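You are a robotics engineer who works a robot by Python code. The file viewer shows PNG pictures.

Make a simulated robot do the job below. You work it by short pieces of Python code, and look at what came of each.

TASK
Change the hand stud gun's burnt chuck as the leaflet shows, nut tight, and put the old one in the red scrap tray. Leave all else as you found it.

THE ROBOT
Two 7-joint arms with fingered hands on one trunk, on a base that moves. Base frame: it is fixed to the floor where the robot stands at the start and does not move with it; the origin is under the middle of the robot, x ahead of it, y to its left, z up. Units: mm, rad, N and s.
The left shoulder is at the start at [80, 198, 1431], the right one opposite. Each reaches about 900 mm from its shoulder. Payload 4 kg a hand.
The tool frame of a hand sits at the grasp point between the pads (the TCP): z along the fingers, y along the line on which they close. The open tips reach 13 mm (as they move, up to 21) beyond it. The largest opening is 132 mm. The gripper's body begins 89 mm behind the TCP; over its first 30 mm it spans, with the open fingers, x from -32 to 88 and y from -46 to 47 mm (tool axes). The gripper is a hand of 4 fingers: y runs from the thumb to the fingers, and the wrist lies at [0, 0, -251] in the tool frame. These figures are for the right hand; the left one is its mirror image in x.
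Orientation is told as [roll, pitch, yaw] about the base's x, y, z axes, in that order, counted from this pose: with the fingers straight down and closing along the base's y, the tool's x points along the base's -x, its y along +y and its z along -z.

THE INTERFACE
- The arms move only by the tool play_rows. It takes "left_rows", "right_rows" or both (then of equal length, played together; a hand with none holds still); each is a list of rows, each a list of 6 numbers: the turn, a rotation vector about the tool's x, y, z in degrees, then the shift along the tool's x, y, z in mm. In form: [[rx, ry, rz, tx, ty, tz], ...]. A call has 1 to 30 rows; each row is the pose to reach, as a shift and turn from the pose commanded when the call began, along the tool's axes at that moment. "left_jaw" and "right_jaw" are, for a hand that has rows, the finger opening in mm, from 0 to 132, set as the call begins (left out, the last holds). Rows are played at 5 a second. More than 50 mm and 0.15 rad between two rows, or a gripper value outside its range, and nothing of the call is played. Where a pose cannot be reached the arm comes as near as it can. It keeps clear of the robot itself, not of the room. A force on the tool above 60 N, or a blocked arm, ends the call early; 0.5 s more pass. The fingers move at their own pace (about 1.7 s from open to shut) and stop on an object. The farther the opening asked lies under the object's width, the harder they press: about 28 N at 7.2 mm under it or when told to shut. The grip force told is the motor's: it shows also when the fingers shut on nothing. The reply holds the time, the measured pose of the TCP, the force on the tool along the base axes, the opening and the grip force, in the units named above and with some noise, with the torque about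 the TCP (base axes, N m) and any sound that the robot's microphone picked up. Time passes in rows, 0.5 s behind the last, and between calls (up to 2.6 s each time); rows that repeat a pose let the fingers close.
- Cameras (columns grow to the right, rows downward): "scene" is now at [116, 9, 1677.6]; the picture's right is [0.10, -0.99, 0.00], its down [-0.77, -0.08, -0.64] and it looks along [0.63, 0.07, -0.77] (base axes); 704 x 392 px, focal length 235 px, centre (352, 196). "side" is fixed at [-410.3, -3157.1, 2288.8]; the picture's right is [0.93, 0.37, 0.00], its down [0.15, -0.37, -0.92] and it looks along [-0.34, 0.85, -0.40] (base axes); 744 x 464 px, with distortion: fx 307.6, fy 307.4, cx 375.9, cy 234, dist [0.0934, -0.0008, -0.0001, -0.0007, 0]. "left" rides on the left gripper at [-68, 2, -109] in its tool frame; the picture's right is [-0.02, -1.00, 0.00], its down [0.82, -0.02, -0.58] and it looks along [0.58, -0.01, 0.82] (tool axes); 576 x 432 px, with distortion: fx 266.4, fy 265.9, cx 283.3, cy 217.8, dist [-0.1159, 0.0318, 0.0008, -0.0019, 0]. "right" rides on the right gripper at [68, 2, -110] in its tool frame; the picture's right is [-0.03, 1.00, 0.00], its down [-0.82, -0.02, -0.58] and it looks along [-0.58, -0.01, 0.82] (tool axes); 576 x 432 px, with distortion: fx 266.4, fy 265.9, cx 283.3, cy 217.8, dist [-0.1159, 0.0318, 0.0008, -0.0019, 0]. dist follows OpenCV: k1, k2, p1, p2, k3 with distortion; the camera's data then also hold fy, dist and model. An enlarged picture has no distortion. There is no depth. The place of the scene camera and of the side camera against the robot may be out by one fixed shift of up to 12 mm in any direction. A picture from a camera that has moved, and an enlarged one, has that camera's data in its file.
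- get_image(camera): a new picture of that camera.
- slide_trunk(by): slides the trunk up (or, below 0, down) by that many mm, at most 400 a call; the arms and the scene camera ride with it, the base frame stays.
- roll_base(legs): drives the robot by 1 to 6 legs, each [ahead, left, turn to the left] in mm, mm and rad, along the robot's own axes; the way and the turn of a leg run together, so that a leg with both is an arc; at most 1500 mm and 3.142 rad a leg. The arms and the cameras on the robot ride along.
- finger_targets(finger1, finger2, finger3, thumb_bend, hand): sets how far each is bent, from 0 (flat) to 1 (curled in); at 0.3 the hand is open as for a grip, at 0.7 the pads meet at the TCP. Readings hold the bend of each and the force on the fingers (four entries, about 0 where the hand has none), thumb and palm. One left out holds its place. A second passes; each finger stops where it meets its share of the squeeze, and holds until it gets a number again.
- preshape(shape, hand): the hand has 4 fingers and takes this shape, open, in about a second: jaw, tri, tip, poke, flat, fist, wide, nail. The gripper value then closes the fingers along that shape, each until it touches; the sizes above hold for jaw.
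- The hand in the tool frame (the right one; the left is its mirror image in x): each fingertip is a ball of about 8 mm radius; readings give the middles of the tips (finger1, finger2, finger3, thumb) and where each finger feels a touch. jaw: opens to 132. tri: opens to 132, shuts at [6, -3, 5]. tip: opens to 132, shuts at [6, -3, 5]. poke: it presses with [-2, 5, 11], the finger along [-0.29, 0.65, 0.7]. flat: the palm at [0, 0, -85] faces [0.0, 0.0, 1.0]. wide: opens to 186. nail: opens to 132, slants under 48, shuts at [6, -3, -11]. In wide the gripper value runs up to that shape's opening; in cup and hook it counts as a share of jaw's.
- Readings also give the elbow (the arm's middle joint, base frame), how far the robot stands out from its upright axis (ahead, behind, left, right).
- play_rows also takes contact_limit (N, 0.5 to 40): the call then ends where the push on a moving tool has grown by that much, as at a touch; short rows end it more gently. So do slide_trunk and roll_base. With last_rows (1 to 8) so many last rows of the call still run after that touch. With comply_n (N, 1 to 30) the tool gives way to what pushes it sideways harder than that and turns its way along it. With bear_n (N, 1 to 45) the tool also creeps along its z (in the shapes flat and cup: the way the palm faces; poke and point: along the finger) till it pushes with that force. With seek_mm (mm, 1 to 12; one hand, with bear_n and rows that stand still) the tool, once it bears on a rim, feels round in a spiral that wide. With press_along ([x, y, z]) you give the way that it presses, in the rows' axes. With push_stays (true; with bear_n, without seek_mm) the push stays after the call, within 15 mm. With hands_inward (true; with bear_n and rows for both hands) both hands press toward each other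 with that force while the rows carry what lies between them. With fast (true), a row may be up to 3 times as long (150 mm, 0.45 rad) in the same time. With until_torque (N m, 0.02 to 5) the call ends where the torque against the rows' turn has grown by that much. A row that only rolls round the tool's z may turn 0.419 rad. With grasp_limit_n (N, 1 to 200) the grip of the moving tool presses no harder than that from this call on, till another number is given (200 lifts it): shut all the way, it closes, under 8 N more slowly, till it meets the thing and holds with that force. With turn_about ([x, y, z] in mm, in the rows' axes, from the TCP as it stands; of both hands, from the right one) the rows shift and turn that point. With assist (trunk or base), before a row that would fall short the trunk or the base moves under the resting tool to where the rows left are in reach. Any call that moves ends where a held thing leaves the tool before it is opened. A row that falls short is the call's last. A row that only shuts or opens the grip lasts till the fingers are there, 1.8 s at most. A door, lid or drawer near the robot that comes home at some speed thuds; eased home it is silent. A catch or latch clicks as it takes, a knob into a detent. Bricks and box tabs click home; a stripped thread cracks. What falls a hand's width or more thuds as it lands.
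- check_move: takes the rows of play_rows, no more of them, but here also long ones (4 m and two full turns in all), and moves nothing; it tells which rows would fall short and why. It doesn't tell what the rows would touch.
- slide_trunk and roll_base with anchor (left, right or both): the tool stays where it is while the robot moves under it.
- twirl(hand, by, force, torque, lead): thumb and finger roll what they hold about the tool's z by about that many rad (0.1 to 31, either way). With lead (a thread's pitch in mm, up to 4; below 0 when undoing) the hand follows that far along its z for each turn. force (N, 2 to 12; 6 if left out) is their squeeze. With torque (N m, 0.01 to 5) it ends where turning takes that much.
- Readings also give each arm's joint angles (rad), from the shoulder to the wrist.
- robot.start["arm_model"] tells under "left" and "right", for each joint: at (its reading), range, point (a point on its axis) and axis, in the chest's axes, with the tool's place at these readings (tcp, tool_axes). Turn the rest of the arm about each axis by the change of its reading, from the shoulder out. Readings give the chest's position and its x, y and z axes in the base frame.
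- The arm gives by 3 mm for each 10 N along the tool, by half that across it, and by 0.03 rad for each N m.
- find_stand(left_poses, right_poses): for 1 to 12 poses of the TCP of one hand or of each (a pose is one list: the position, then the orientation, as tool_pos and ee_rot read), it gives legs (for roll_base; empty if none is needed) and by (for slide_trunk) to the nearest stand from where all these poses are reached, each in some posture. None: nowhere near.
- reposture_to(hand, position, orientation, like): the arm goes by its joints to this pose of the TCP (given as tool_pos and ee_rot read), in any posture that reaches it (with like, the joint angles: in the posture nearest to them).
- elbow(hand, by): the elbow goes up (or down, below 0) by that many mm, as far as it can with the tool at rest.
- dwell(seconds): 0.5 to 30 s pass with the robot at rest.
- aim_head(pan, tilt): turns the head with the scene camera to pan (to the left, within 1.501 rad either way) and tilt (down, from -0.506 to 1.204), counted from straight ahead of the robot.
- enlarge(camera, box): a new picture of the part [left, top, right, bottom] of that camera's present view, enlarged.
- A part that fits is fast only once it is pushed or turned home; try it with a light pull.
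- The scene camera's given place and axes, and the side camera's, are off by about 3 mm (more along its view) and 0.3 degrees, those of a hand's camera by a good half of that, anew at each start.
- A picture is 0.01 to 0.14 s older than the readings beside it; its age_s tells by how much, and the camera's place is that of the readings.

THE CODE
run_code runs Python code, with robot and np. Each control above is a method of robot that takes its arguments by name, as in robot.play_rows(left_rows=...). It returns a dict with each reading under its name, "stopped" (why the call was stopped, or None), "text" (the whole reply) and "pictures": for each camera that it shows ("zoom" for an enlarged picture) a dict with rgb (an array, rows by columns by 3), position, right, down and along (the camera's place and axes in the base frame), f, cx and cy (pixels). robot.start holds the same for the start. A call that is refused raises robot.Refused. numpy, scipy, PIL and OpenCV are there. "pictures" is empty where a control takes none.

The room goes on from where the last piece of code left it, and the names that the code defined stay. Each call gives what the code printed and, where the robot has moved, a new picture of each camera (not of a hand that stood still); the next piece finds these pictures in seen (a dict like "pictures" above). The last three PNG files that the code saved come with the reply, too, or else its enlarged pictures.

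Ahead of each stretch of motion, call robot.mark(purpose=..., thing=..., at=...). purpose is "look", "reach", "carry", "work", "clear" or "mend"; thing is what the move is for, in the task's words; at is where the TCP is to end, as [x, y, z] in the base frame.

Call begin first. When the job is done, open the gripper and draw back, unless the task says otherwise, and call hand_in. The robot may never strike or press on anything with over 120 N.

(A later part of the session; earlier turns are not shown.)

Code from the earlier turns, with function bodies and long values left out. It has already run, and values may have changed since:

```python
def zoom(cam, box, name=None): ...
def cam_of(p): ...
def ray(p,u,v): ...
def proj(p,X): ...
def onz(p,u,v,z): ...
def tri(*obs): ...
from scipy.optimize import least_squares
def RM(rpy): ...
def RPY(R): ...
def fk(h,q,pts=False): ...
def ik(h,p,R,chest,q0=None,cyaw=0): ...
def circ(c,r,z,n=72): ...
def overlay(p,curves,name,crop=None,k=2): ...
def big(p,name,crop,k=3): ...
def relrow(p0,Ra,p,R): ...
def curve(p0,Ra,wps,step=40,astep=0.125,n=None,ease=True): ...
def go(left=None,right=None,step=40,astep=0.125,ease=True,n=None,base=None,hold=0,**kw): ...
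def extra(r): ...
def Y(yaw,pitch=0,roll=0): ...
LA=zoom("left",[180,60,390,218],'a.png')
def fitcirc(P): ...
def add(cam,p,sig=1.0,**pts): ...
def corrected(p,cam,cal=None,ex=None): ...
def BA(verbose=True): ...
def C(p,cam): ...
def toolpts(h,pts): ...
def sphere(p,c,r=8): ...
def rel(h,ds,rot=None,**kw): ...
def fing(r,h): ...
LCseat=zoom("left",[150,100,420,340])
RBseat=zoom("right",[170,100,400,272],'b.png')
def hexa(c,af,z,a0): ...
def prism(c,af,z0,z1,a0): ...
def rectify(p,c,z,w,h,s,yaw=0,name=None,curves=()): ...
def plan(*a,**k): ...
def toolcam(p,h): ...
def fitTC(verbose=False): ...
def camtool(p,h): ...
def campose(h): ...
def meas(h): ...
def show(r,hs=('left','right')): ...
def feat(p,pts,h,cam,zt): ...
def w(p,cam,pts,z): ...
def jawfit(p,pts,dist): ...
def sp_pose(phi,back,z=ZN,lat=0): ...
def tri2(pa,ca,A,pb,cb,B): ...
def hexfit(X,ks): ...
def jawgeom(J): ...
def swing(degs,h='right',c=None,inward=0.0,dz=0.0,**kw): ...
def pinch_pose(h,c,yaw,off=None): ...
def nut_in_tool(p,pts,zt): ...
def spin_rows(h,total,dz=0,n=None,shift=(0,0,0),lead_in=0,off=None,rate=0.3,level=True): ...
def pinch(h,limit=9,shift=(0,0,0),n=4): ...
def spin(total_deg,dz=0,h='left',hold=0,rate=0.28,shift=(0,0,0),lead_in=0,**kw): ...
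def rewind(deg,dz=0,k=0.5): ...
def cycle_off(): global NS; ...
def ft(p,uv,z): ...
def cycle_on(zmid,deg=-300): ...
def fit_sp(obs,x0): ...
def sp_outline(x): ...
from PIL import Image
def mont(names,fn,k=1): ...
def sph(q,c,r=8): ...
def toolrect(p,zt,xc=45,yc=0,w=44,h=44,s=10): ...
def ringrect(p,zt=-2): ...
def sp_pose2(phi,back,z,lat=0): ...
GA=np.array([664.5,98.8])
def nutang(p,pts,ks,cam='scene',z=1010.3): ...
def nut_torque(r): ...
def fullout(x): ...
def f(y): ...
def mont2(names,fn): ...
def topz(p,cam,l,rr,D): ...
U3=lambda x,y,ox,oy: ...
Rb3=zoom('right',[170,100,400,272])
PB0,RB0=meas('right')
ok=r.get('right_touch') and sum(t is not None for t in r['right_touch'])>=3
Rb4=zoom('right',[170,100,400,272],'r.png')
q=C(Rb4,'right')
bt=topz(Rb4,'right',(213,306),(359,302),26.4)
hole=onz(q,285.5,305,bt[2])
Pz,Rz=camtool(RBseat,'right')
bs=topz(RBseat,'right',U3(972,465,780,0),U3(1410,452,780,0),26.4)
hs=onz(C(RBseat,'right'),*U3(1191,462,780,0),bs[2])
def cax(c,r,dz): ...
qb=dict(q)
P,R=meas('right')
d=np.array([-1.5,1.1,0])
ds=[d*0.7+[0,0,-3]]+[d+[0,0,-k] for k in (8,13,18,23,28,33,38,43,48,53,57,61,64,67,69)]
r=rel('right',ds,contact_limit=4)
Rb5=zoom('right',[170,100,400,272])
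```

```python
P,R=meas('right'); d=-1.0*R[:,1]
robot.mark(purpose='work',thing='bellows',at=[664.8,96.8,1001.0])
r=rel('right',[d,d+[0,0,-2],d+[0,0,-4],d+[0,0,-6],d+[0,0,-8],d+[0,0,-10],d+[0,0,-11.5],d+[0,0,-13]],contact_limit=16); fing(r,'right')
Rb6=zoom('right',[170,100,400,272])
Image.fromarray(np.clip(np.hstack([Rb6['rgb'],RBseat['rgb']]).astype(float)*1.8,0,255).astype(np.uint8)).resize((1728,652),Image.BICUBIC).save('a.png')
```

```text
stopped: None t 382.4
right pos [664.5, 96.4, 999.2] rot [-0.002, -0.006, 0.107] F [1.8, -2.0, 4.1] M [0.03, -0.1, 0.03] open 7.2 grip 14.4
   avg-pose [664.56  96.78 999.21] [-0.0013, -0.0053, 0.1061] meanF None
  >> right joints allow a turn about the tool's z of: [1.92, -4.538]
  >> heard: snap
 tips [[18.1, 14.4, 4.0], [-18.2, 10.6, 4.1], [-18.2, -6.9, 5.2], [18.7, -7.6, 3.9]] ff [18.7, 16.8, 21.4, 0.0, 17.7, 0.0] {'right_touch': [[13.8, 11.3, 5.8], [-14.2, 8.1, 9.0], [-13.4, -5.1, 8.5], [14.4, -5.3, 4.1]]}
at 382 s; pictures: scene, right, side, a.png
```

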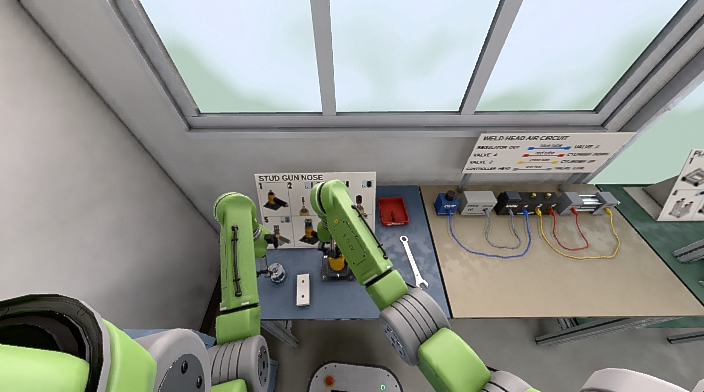

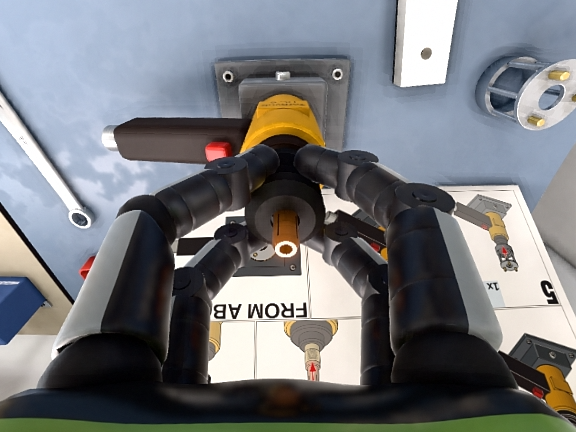

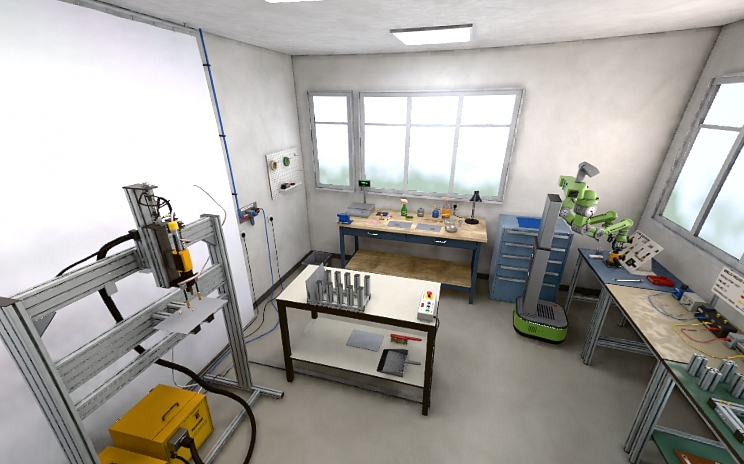

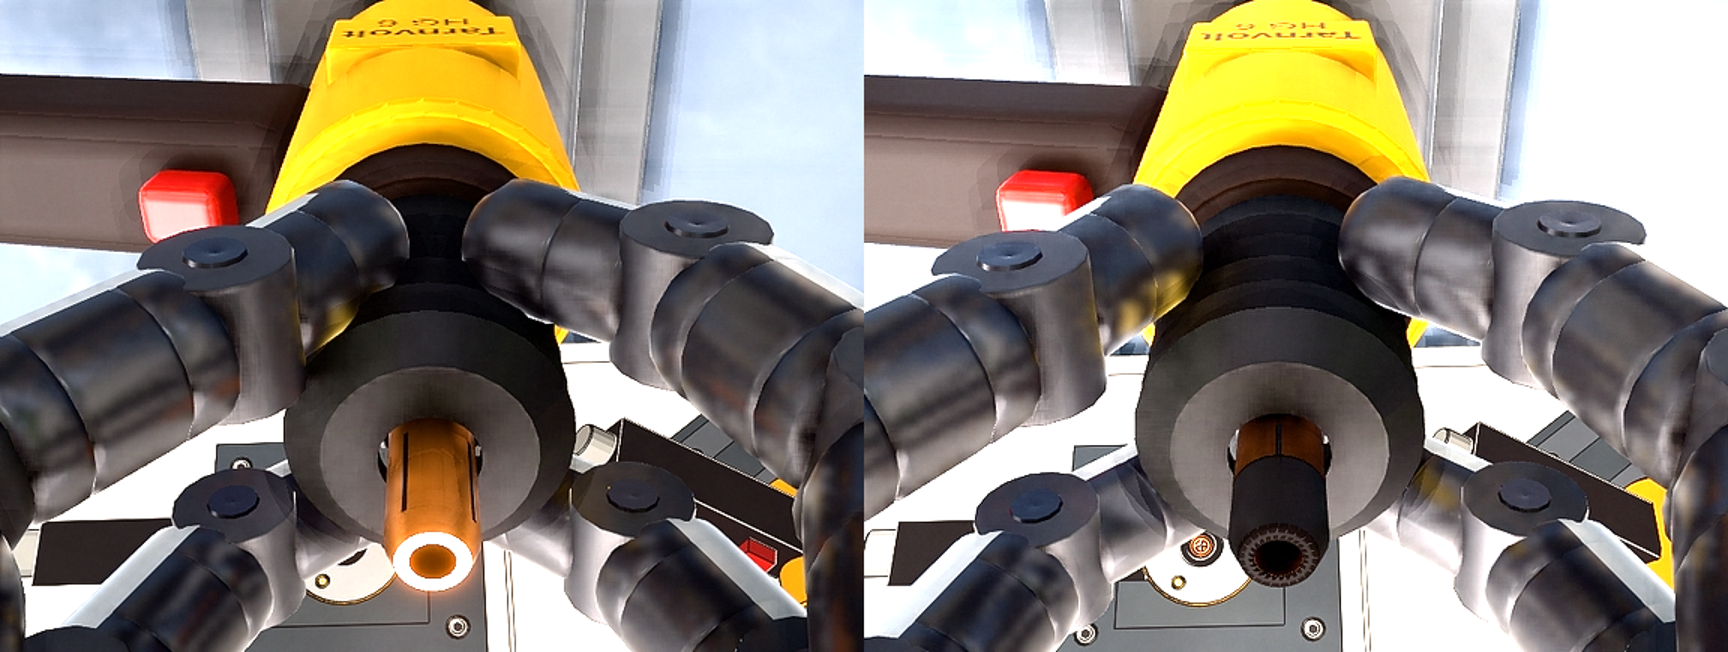

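```python
robot.mark(purpose='work',thing='bellows',at=[664.6,96.8,1002.0])
r=rel('right',[[0,0,1],[0,0,2.2],[0,0,3.2],[0,0,3.2],[0,0,3.2]]); fing(r,'right')
Rb7=zoom('right',[170,100,400,272])
Image.fromarray(np.clip(np.hstack([Rb7['rgb'],Rb6['rgb']]).astype(float)*1.8,0,255).astype(np.uint8)).resize((1728,652),Image.BICUBIC).save('a.png')
```

```text
stopped: None t 383.9
right pos [664.5, 96.6, 999.5] rot [-0.003, -0.002, 0.107] F [2.8, -1.7, -1.6] M [0.04, -0.19, 0.02] open 7.0 grip 13.6
   avg-pose [664.56  96.98 999.53] [-0.0027, -0.0022, 0.1063] meanF [2.49, -1.63, -2.39]
  >> right joints allow a turn about the tool's z of: [1.92, -4.363]
 tips [[17.8, 14.0, 4.9], [-18.3, 10.0, 4.7], [-17.6, -7.8, 4.7], [18.7, -7.6, 3.9]] ff [18.5, 17.6, 21.5, 0.1, 18.1, 0.0] {'right_touch': [[14.0, 11.9, 6.2], [-14.0, 8.6, 9.1], [-14.2, -4.9, 7.5], [14.3, -6.1, 3.8]]}
at 384 s; pictures: scene, side, a.png
```

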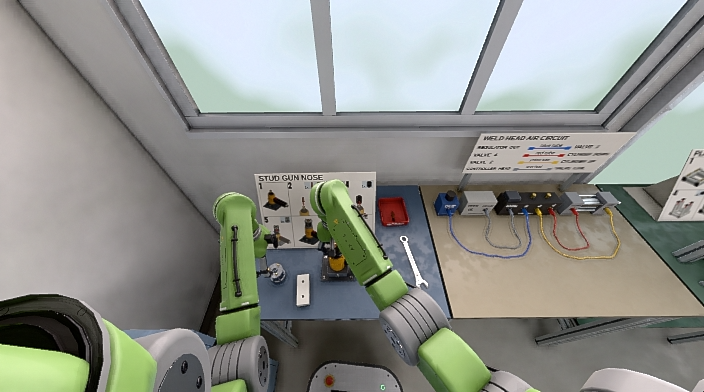

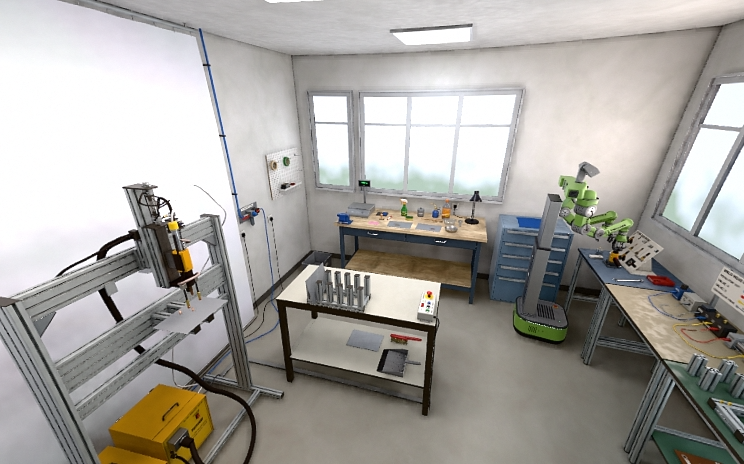

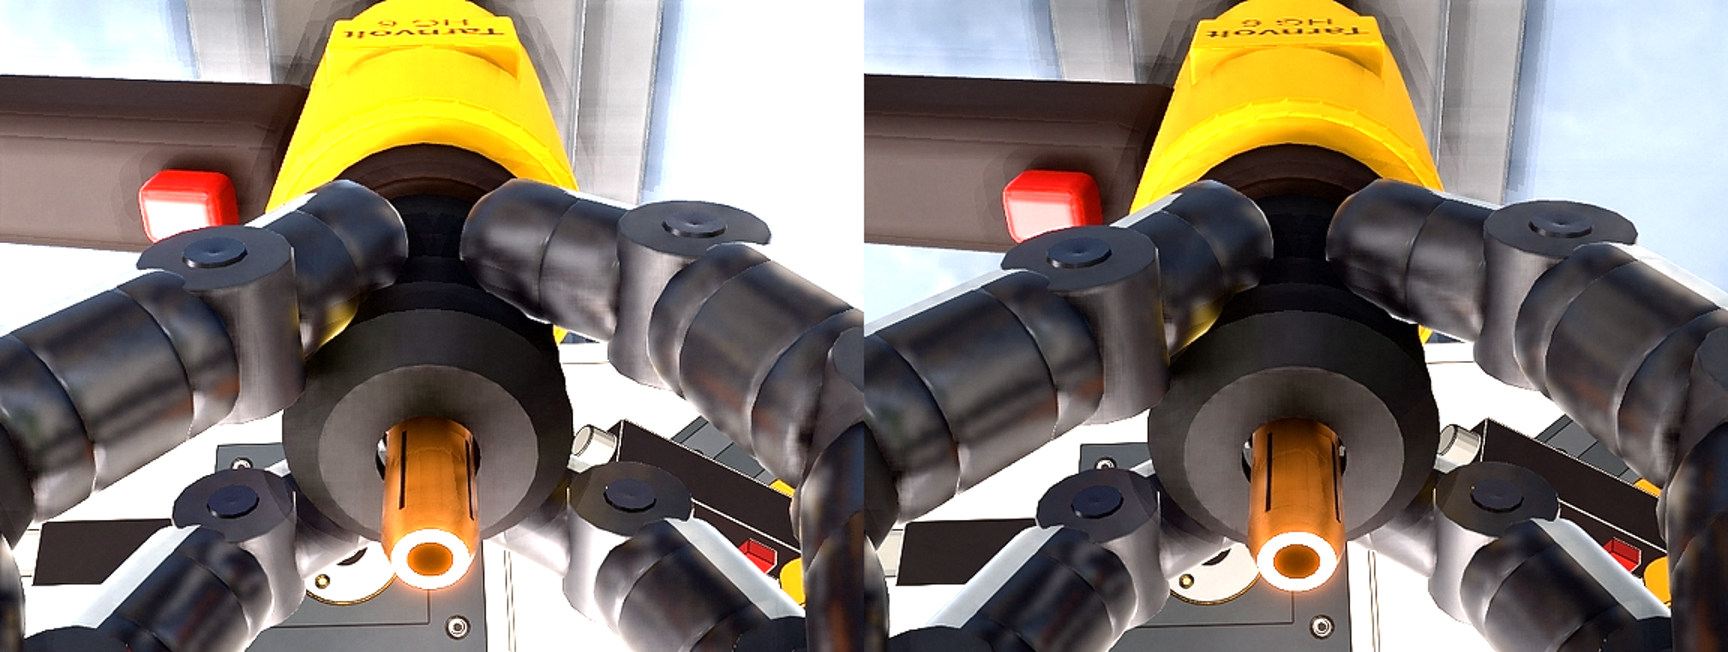

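```python
P,R=meas('right')
TR=np.array([600.,-140.,1075.])
robot.mark(purpose='clear',thing='bellows',at=[float(v) for v in TR])
r=robot.play_rows(right_rows=[[0,0,0,0,0,z] for z in (1,1,1,1)],right_jaw=62); show(r,['right']); extra(r)
r=go(right=[(P+[0,0,30],Y(0.106)),(P+[-2,-8,68],None),(np.array([640,10,1080.]),None),(TR,Y(0.2))],step=32)
robot.mark(purpose='reach',thing='foot cage',at=[612.0,308.0,858.0])
r=robot.preshape(shape='jaw',hand='left'); show(r,['left']); extra(r)
Lc1=robot.get_image(camera='left')['pictures']['left']
Image.fromarray(Lc1['rgb']).resize((1152,864),Image.LANCZOS).save('l.png')
Sc1=zoom('scene',[255,225,375,295],'s.png')
```

```text
stopped: None t 385.2
right pos [663.5, 96.3, 1000.6] rot [-0.001, 0.003, 0.106] F [1.1, 0.1, 0.3] M [-0.01, 0.02, -0.01] open 63.0 grip 0.0
   avg-pose [ 663.34   95.72 1000.51] [-0.0023, 0.0028, 0.1055] meanF [1.33, 0.06, 0.09]
  >> right joints allow a turn about the tool's z of: [1.92, -4.538]
stopped: None t 388.4
right pos [599.1, -138.9, 1075.4] rot [0.003, -0.004, 0.196] F [0.4, 0.4, -0.7] M [0.0, -0.02, -0.02] open 62.4 grip 0.0
   avg-pose [ 599.2  -138.55 1075.45] [0.0034, -0.0028, 0.195] meanF None
  >> right joints allow a turn about the tool's z of: [2.618, -3.316]
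stopped: None t 389.3
left pos [610.6, 305.8, 996.5] rot [0.004, 0.008, 1.69] F [0.4, 0.0, -0.3] M [0.01, 0.02, 0.0] open 126.5 grip 0.1
   avg-pose [611.36 306.28 997.19] [0.003, 0.0088, 1.6907] meanF None
at 389 s; pictures: scene, right, left, side, l.png, s.png
```

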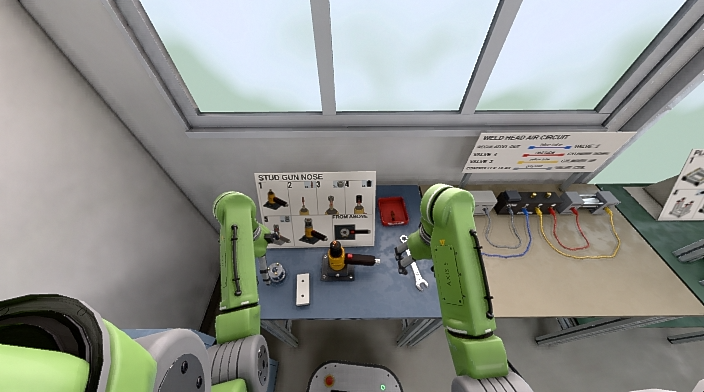

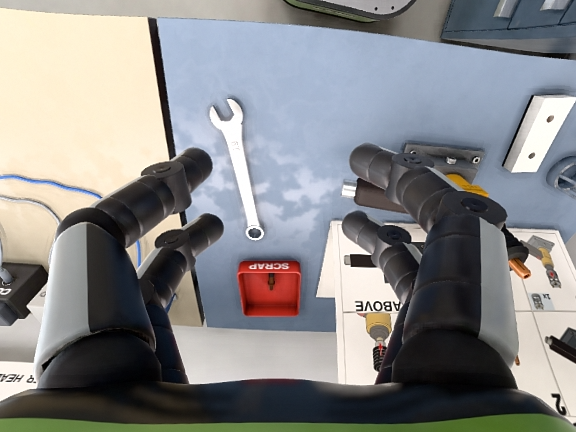

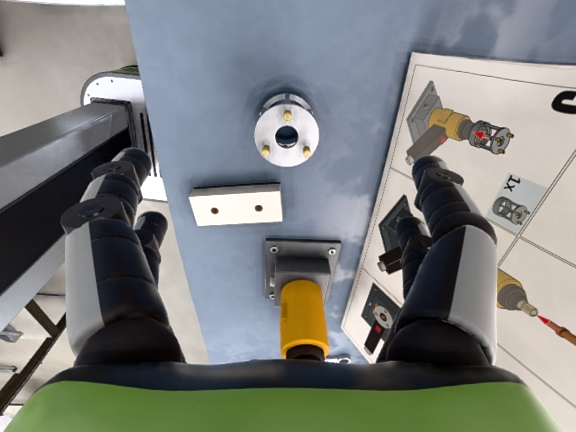

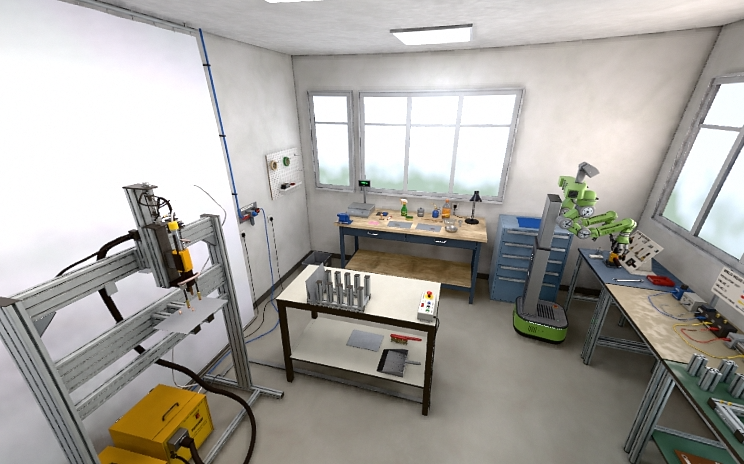

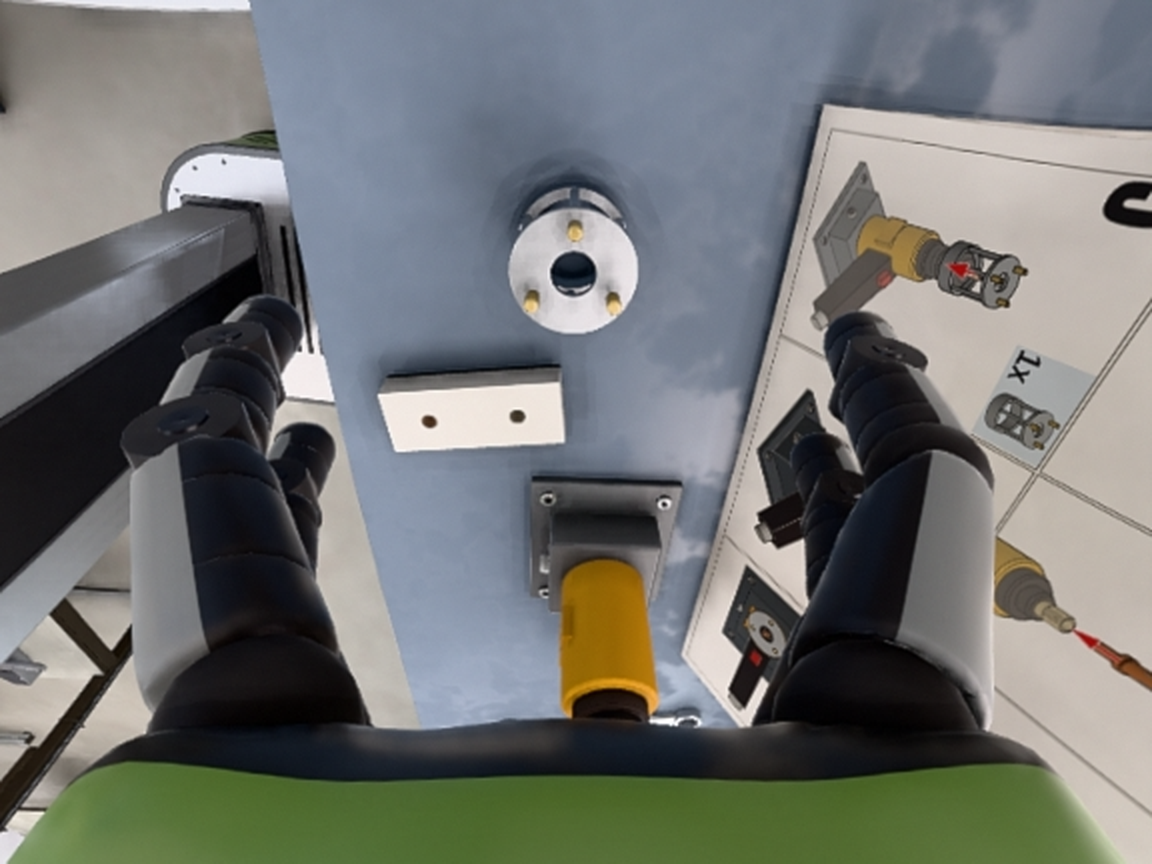

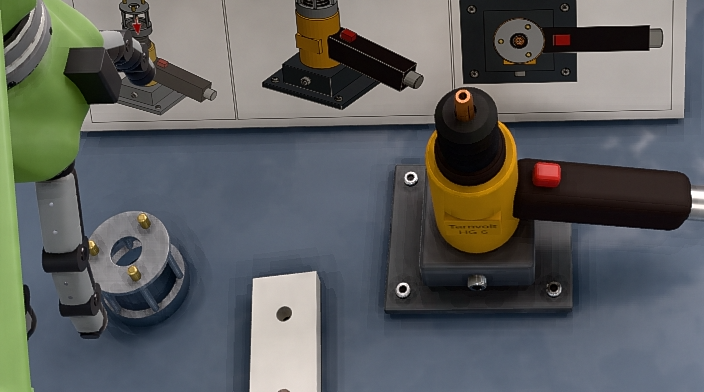

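```python
Lc2=zoom('left',[235,85,340,175],'l.png')
for n in ['LA','LB','LCseat','L8','L9']:
    p=globals()[n]; print(n,p['rgb'].shape,camtool(p,'left')[0].round(1),RPY(camtool(p,'left')[1]).round(3).tolist())
mont2(['LA','LB','LCseat','L8','L9'],'a.png')
```

```text
LA (435, 576, 3) [ 653.6   96.7 1068.2] [0.003, 0.003, -1.458]
LB (435, 576, 3) [663.9  97.6 978.4] [-0.002, -0.005, -1.461]
LCseat (435, 576, 3) [665.1  98.7 978.3] [-0.003, -0.004, -1.461]
L8 (435, 576, 3) [612.6 308.2 859.7] [-0.0, 0.0, -1.461]
L9 (435, 576, 3) [612.2 307.9 859.3] [0.0, 0.001, -1.461]
at 389 s; pictures: l.png, a.png
```

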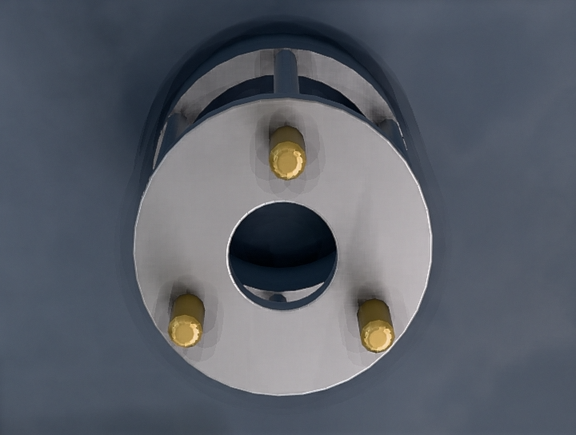

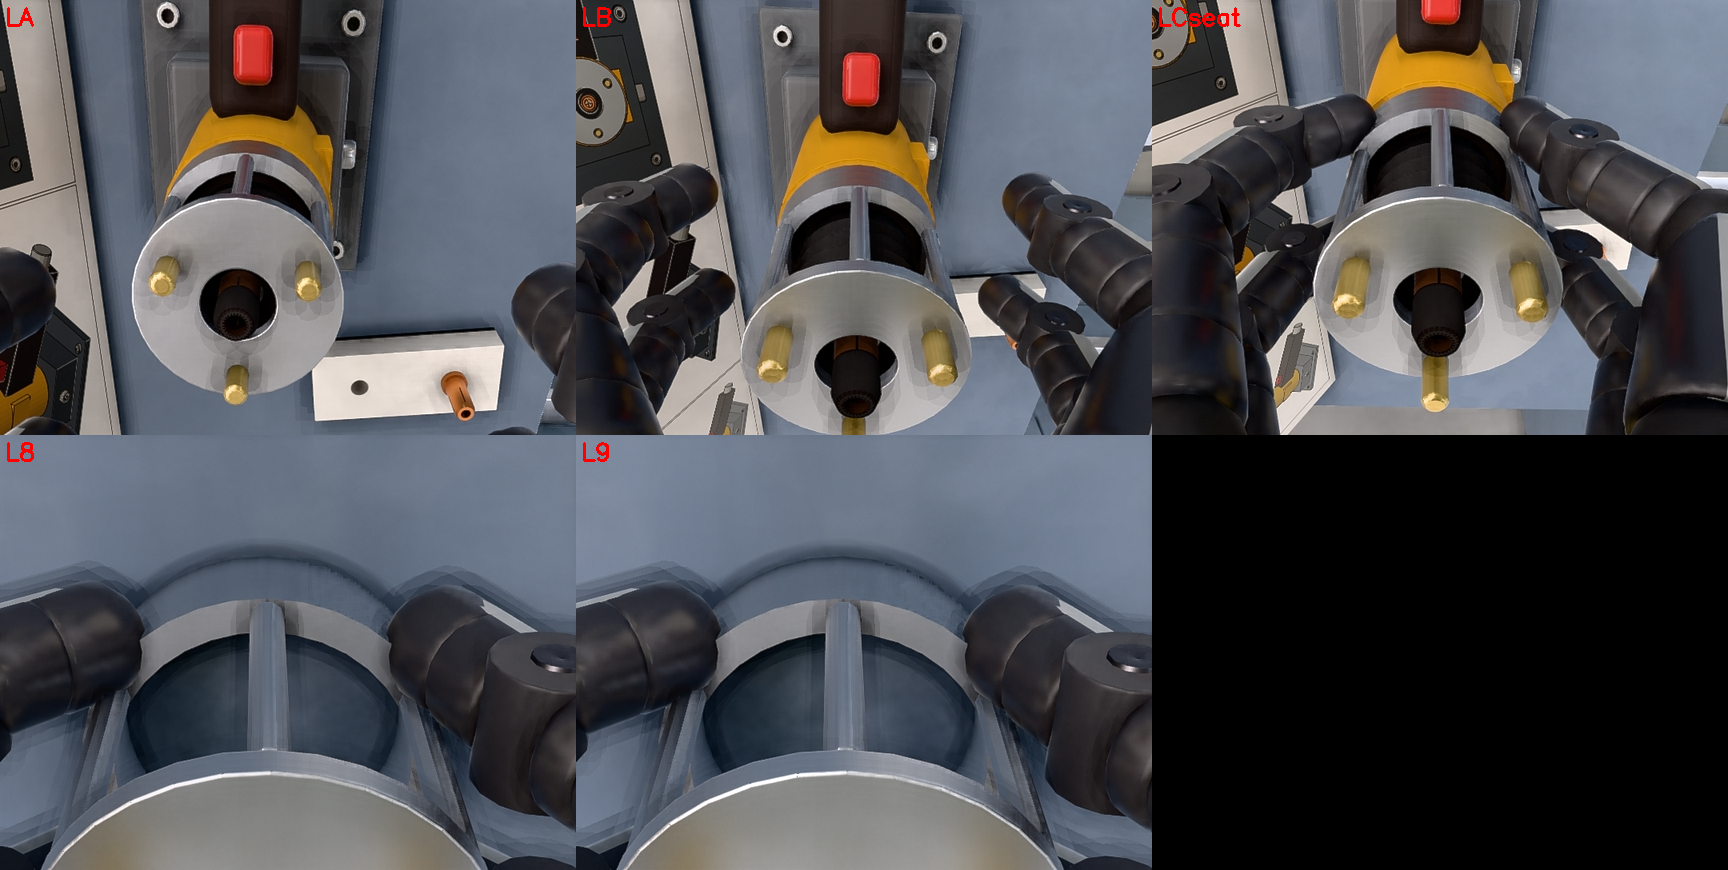

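```python
def pins(p,cam,pts,z):
    q=C(p,cam); X=np.array([onz(q,u,v,z) for u,v in pts]); c=X.mean(0); d=X-c
    return c.round(1),np.degrees(np.arctan2(d[:,1],d[:,0])).round(1),np.linalg.norm(d,axis=1).round(1)
print('orig',pins(LA,'left',[(235,394),(161,283),(307,288)],1035))
print('orig',pins(LCseat,'left',[(1435-1152,400),(1349-1152,305),(1532-1152,308)],1035))
print('now',pins(Lc2,'left',[(287,161),(184,332),(377,337)],907))
q=C(Lc2,'left')
for z in (893,895,897):
    E_=np.array([onz(q,u,v,z) for u,v in [(134,248),(432,250),(283,395),(284,98),(178,137),(390,143),(180,354),(385,356)]])
    A_=np.c_[2*E_[:,:2],np.ones(len(E_))]; s_=np.linalg.lstsq(A_,(E_[:,:2]**2).sum(1),rcond=None)[0]; print(z,s_[:2].round(2),np.sqrt(s_[2]+s_[:2]@s_[:2]).round(2),onz(q,283,255,z).round(1))
TCg=np.array([612.2,308.0,857.0])
robot.mark(purpose='reach',thing='foot cage',at=[float(v) for v in TCg])
r=go(left=[(TCg+[0,0,70],Y(1.68)),(TCg+[0,0,4],Y(1.68))],step=22,left_jaw=80)
Lc3=zoom('left',[170,100,400,300],'l2.png')
```

```text
orig (array([ 665.3,   98.7, 1035. ]), array([  96.1,  -24.3, -143.8]), array([18.9, 18.8, 18.7]))
orig (array([ 666.1,   95.3, 1035. ]), array([  95.6,  -24.1, -143.8]), array([18. , 17.8, 18. ]))
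now (array([613.8, 306.5, 907. ]), array([  96.7, -143.2,  -23.2]), array([19.2, 19.2, 19.2]))
893 [614.07 305.74] 26.52 [614.1 306.1 893. ]
895 [613.95 306.4 ] 26.28 [614.  306.7 895. ]
897 [613.83 307.06] 26.03 [613.8 307.4 897. ]
stopped: None t 391.4
left pos [610.4, 306.3, 862.9] rot [0.0, 0.001, 1.682] F [0.0, 0.3, -1.1] M [-0.01, -0.01, -0.03] open 79.8 grip 0.1
   avg-pose [611.9  306.31 863.72] [-0.0018, 0.002, 1.6811] meanF None
  >> left joints allow a turn about the tool's z of: [0.349, -5.76]
at 391 s; pictures: scene, left, side, l2.png
```

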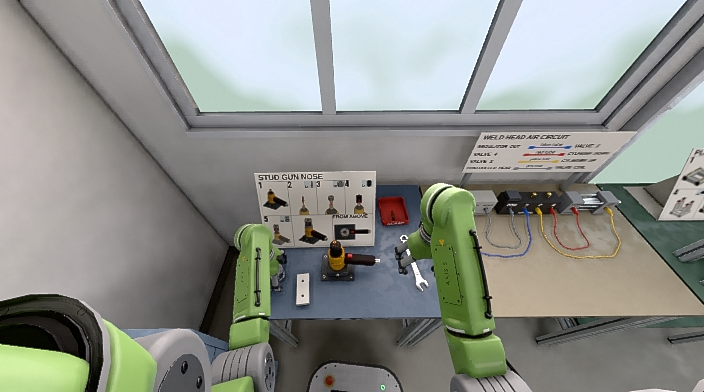

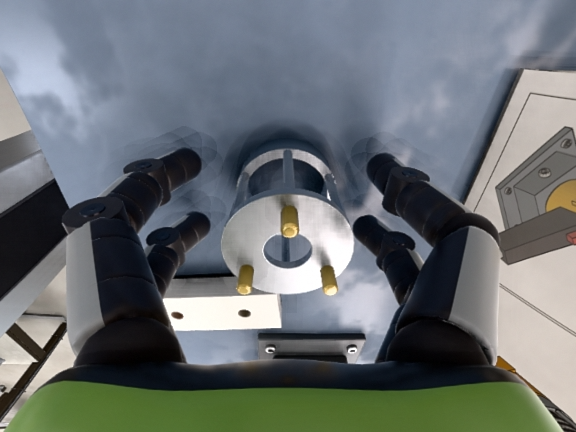

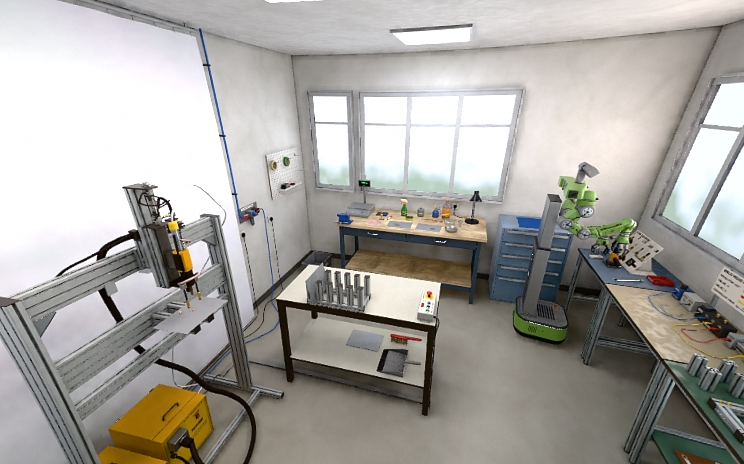

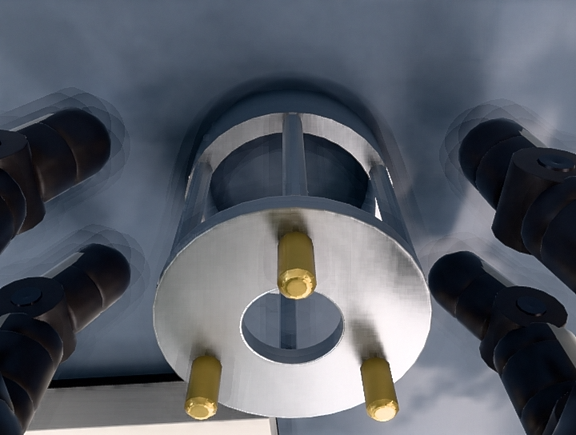

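```python
def fitplate(p,cam,pts,D=52.4):
    q=C(p,cam)
    def f(x):
        X=np.array([onz(q,u,v,x[2]) for u,v in pts]); return np.linalg.norm(X[:,:2]-x[:2],axis=1)-D/2
    P_,R_=camtool(p,cam); s=least_squares(f,[P_[0],P_[1],P_[2]+30]); return s.x.round(2),s.fun.round(2),(R_.T@(s.x-P_)).round(2)
Xp,e=tri((C(Lc2,'left'),287,161),(C(Lc3,'left'),296.5,286)); print('pin',Xp,e)
Xp,e=tri((C(Lc2,'left'),184,332),(C(Lc3,'left'),200,410)); print('pin',Xp,e)
Xp,e=tri((C(Lc2,'left'),377,337),(C(Lc3,'left'),383,412)); print('pin',Xp,e)
print('now',fitplate(Lc3,'left',[(153,315),(431,312),(292,209),(292,418),(195,238),(388,235),(185,383),(402,380)]))
print('above',fitplate(Lc2,'left',[(134,248),(432,250),(283,395),(284,98),(178,137),(390,143)]))
print('seat',fitplate(LCseat,'left',[(162,290),(411,290),(287,197),(200,222),(372,222),(240,368),(335,367)]))
print('seatLA',fitplate(LA,'left',[(132,298),(344,298),(238,198),(165,224),(312,226),(200,388),(275,389)]))
q=C(Lc3,'left')
cc=fitplate(Lc3,'left',[(153,315),(431,312),(292,209),(292,418),(195,238),(388,235),(185,383),(402,380)])[0]
overlay(q,[circ(cc,26.2,cc[2])]+[circ(cc,26.2,z) for z in (839,853,857)],'l.png',k=2)
q=C(LCseat,'left'); cs=fitplate(LCseat,'left',[(162,290),(411,290),(287,197),(200,222),(372,222),(240,368),(335,367)])[0]
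overlay(q,[circ(cs,26.2,cs[2])]+[circ(cs,26.2,cs[2]-cc[2]+z) for z in (839,853,857)],'l2.png',k=2)
```

```text
pin [611.39 326.94 912.07] [0.1, 0.1]
pin [598.71 296.63 911.09] [0.25, 0.25]
pin [630.8  300.68 911.44] [0.01, 0.01]
now (array([614.31, 305.29, 897.39]), array([-0.15, -0.3 , -0.09, -0.23,  0.14,  0.11,  0.15,  0.36]), array([  1.22,  -0.91, -32.84]))
above (array([ 604.78,  351.05, 1107.92]), array([-0., -0., -0., -0., -0., -0.]), array([ -43.8 ,    2.2 , -110.46]))
seat (array([ 665.35,  100.23, 1019.56]), array([ 0.18,  0.29, -0.12,  0.04, -0.18, -0.15, -0.06]), array([  1.34,   0.27, -41.23]))
seatLA (array([ 655.54,   51.96, 1178.74]), array([-0., -0., -0., -0., -0., -0., -0.]), array([ -44.38,   -2.77, -110.66]))
at 391 s; pictures: l.png, l2.png
```

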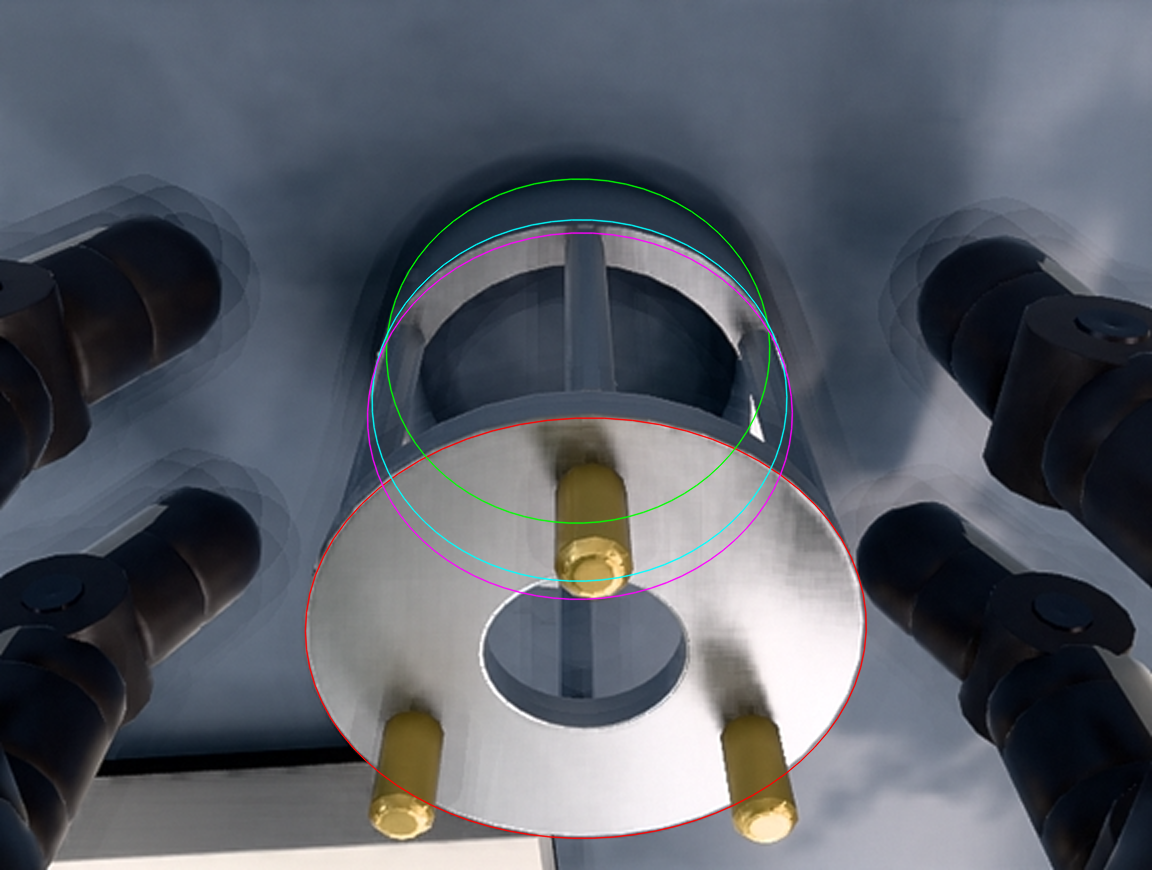

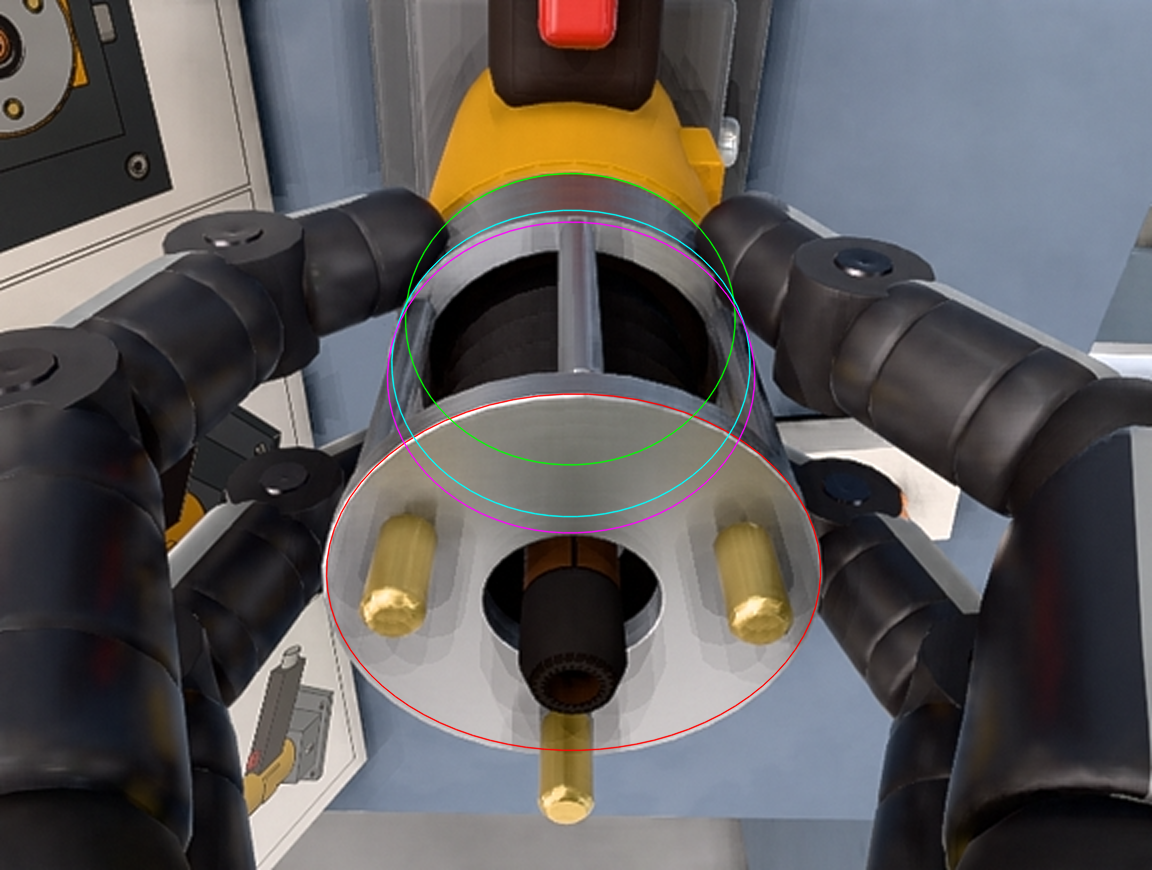

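```python
P,R=camtool(Lc3,'left')
robot.mark(purpose='reach',thing='foot cage',at=[613.7,306.2,856.7])
d=R@np.array([0,-0.9,0]); dz=856.9-P[2]
r=rel('left',[d*0.6+[0,0,dz*0.4],d+[0,0,dz*0.8],d+[0,0,dz]],contact_limit=4)
r=robot.play_rows(left_rows=[[0,0,0,0,0,0]]*5,left_jaw=0,grasp_limit_n=20); show(r,['left']); fing(r,'left'); extra(r)
Lc4=zoom('left',[170,100,400,330],'l.png')
PC0,RC0=meas('left')
TA=np.array([664.6,98.6,1063.0])
wps=[(PC0+[0,0,45],Y(1.68)),(np.array([620,280,1010.]),None),(np.array([642,190,1070.]),None),(np.array([662,110,1072.]),None),(TA,Y(1.669))]
rows=plan(wps,None,28,0.125,True,None,None); print(len(rows['left_rows']),robot.check_move(**rows)['text'][:300])
ok=r.get('left_touch') and sum(t is not None for t in r['left_touch'])>=4
if ok:
    robot.mark(purpose='carry',thing='foot cage',at=[664.6,98.6,979.0])
    r=robot.play_rows(**rows); show(r,['left']); extra(r); fing(r,'left')
    Lc5=zoom('left',[170,100,400,330],'l2.png')
    Sc5=zoom('scene',[300,195,380,285],'s.png')
```

```text
stopped: None t 393.0
left pos [610.8, 308.0, 854.7] rot [0.0, 0.001, 1.682] F [-1.2, -0.1, 0.1] M [-0.02, 0.02, 0.02] open 79.8 grip 0.2
   avg-pose [612.49 307.9  855.38] [-0.0014, 0.0006, 1.681] meanF None
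  >> left joints allow a turn about the tool's z of: [0.349, -5.76]
stopped: None t 395.8
left pos [610.7, 308.1, 854.4] rot [0.0, 0.001, 1.682] F [-0.8, 0.3, -0.5] M [0.02, 0.01, -0.02] open 33.3 grip 19.5
   avg-pose [612.35 307.95 855.13] [-0.0014, 0.0006, 1.6811] meanF [-0.14, -0.23, 0.45]
 tips [[-17.9, 25.0, 5.1], [18.8, 25.0, 5.5], [18.4, -22.9, 4.4], [-18.6, -22.0, 4.4]] ff [18.7, 19.1, 17.4, 0.0, 18.6, 0.1] {'left_touch': [[-16.2, 21.2, 4.8], [15.9, 21.5, 5.9], [15.5, -18.4, 4.7], [-16.2, -18.0, 5.0]]}
  >> left joints allow a turn about the tool's z of: [0.349, -5.76]
15 every row is in reach
left fingertips at the last pose, as now bent (base frame): [[637.0, 114.0, 1057.0], [640.0, 78.0, 1057.0], [688.0, 82.0, 1057.0], [684.0, 119.0, 1057.0]]
stopped: None t 399.3
left pos [662.9, 97.9, 1063.2] rot [0.002, 0.0, 1.671] F [0.4, 0.1, -0.1] M [-0.01, -0.03, -0.01] open 33.0 grip 20.1
   avg-pose [ 663.68   98.06 1063.53] [0.0027, 0.0003, 1.6715] meanF None
  >> left joints allow a turn about the tool's z of: [1.396, -4.712]
 tips [[-17.9, 25.0, 5.1], [18.8, 25.0, 5.5], [18.4, -22.9, 4.4], [-19.0, -22.6, 4.2]] ff [19.3, 20.0, 18.7, 0.1, 19.3, 0.0] {'left_touch': [[-15.7, 21.7, 4.9], [16.0, 21.4, 4.6], [16.5, -18.4, 5.8], [-15.4, -19.2, 5.5]]}
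at 399 s; pictures: scene, left, side, l.png, l2.png, s.png
```

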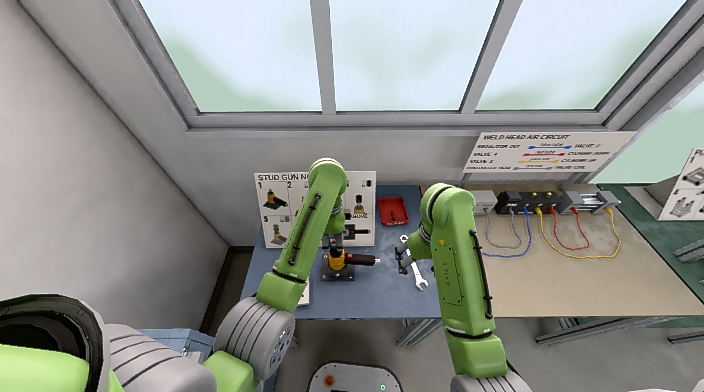

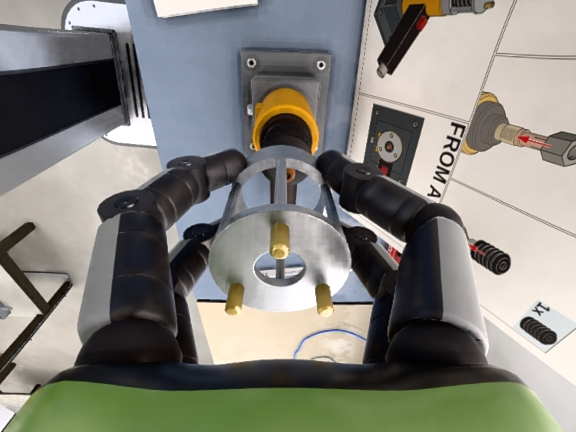

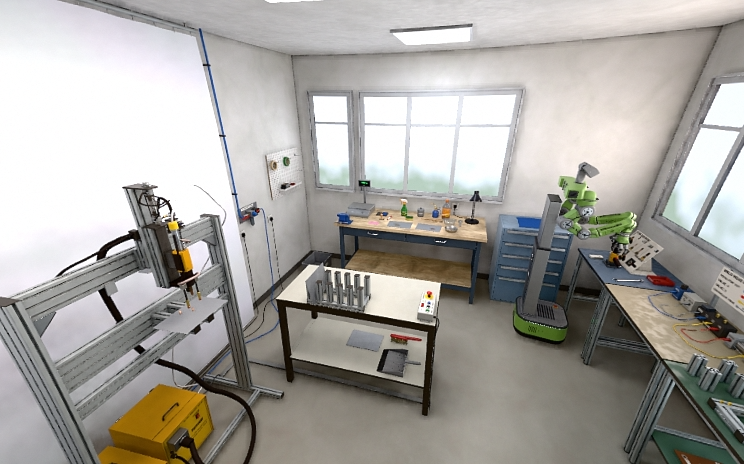

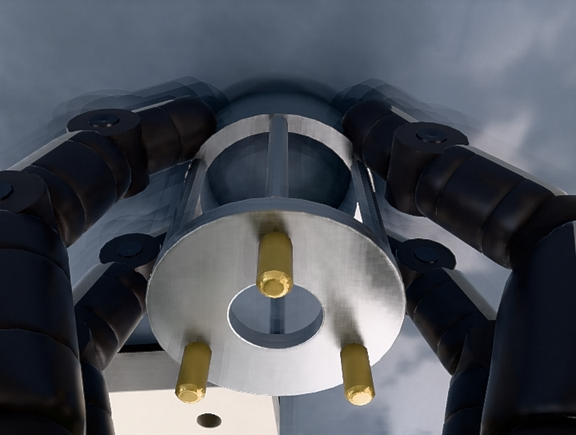

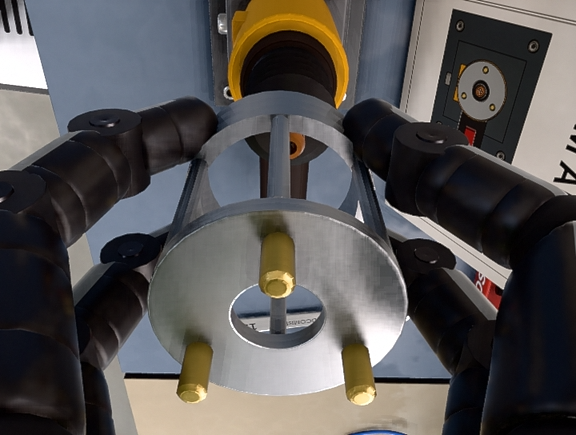

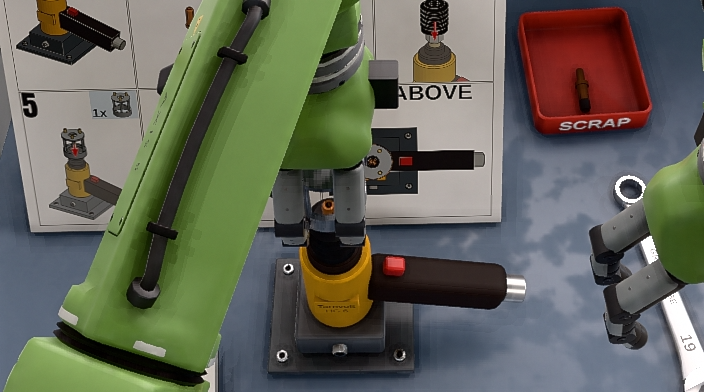

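```python
cc,res,ct=fitplate(Lc5,'left',[(148,300),(409,300),(278,211),(278,393),(190,235),(368,235),(172,358),(385,357)]); print(cc,res,ct)
print(pins(Lc5,'left',[(277,286),(192,395),(362,397)],cc[2]+14))
q=C(Lc5,'left')
Lc6=zoom('left',[240,75,330,200])
q6=C(Lc6,'left')
overlay(q6,[circ(GA,27,961),circ(GA,21,975),circ(GA,13.2,1015),circ(GA,4,1035),circ(cc,26.2,cc[2]-58.4),circ(cc,26.2,cc[2]-42.4),circ(cc,21.4,cc[2]-42.4)],'l.png',k=3)
print(camtool(Lc5,'left')[0])
```

```text
[ 662.87   95.98 1105.32] [ 0.07  0.18 -0.31 -0.75 -0.23  0.13  0.62  0.24] [  2.08   1.94 -41.45]
(array([ 662.5,   98.6, 1119.3]), array([  96.8, -143.3,  -23.7]), array([18.6, 18.5, 18.6]))
[ 664.45   98.22 1063.86]
at 399 s; pictures: l.png
```

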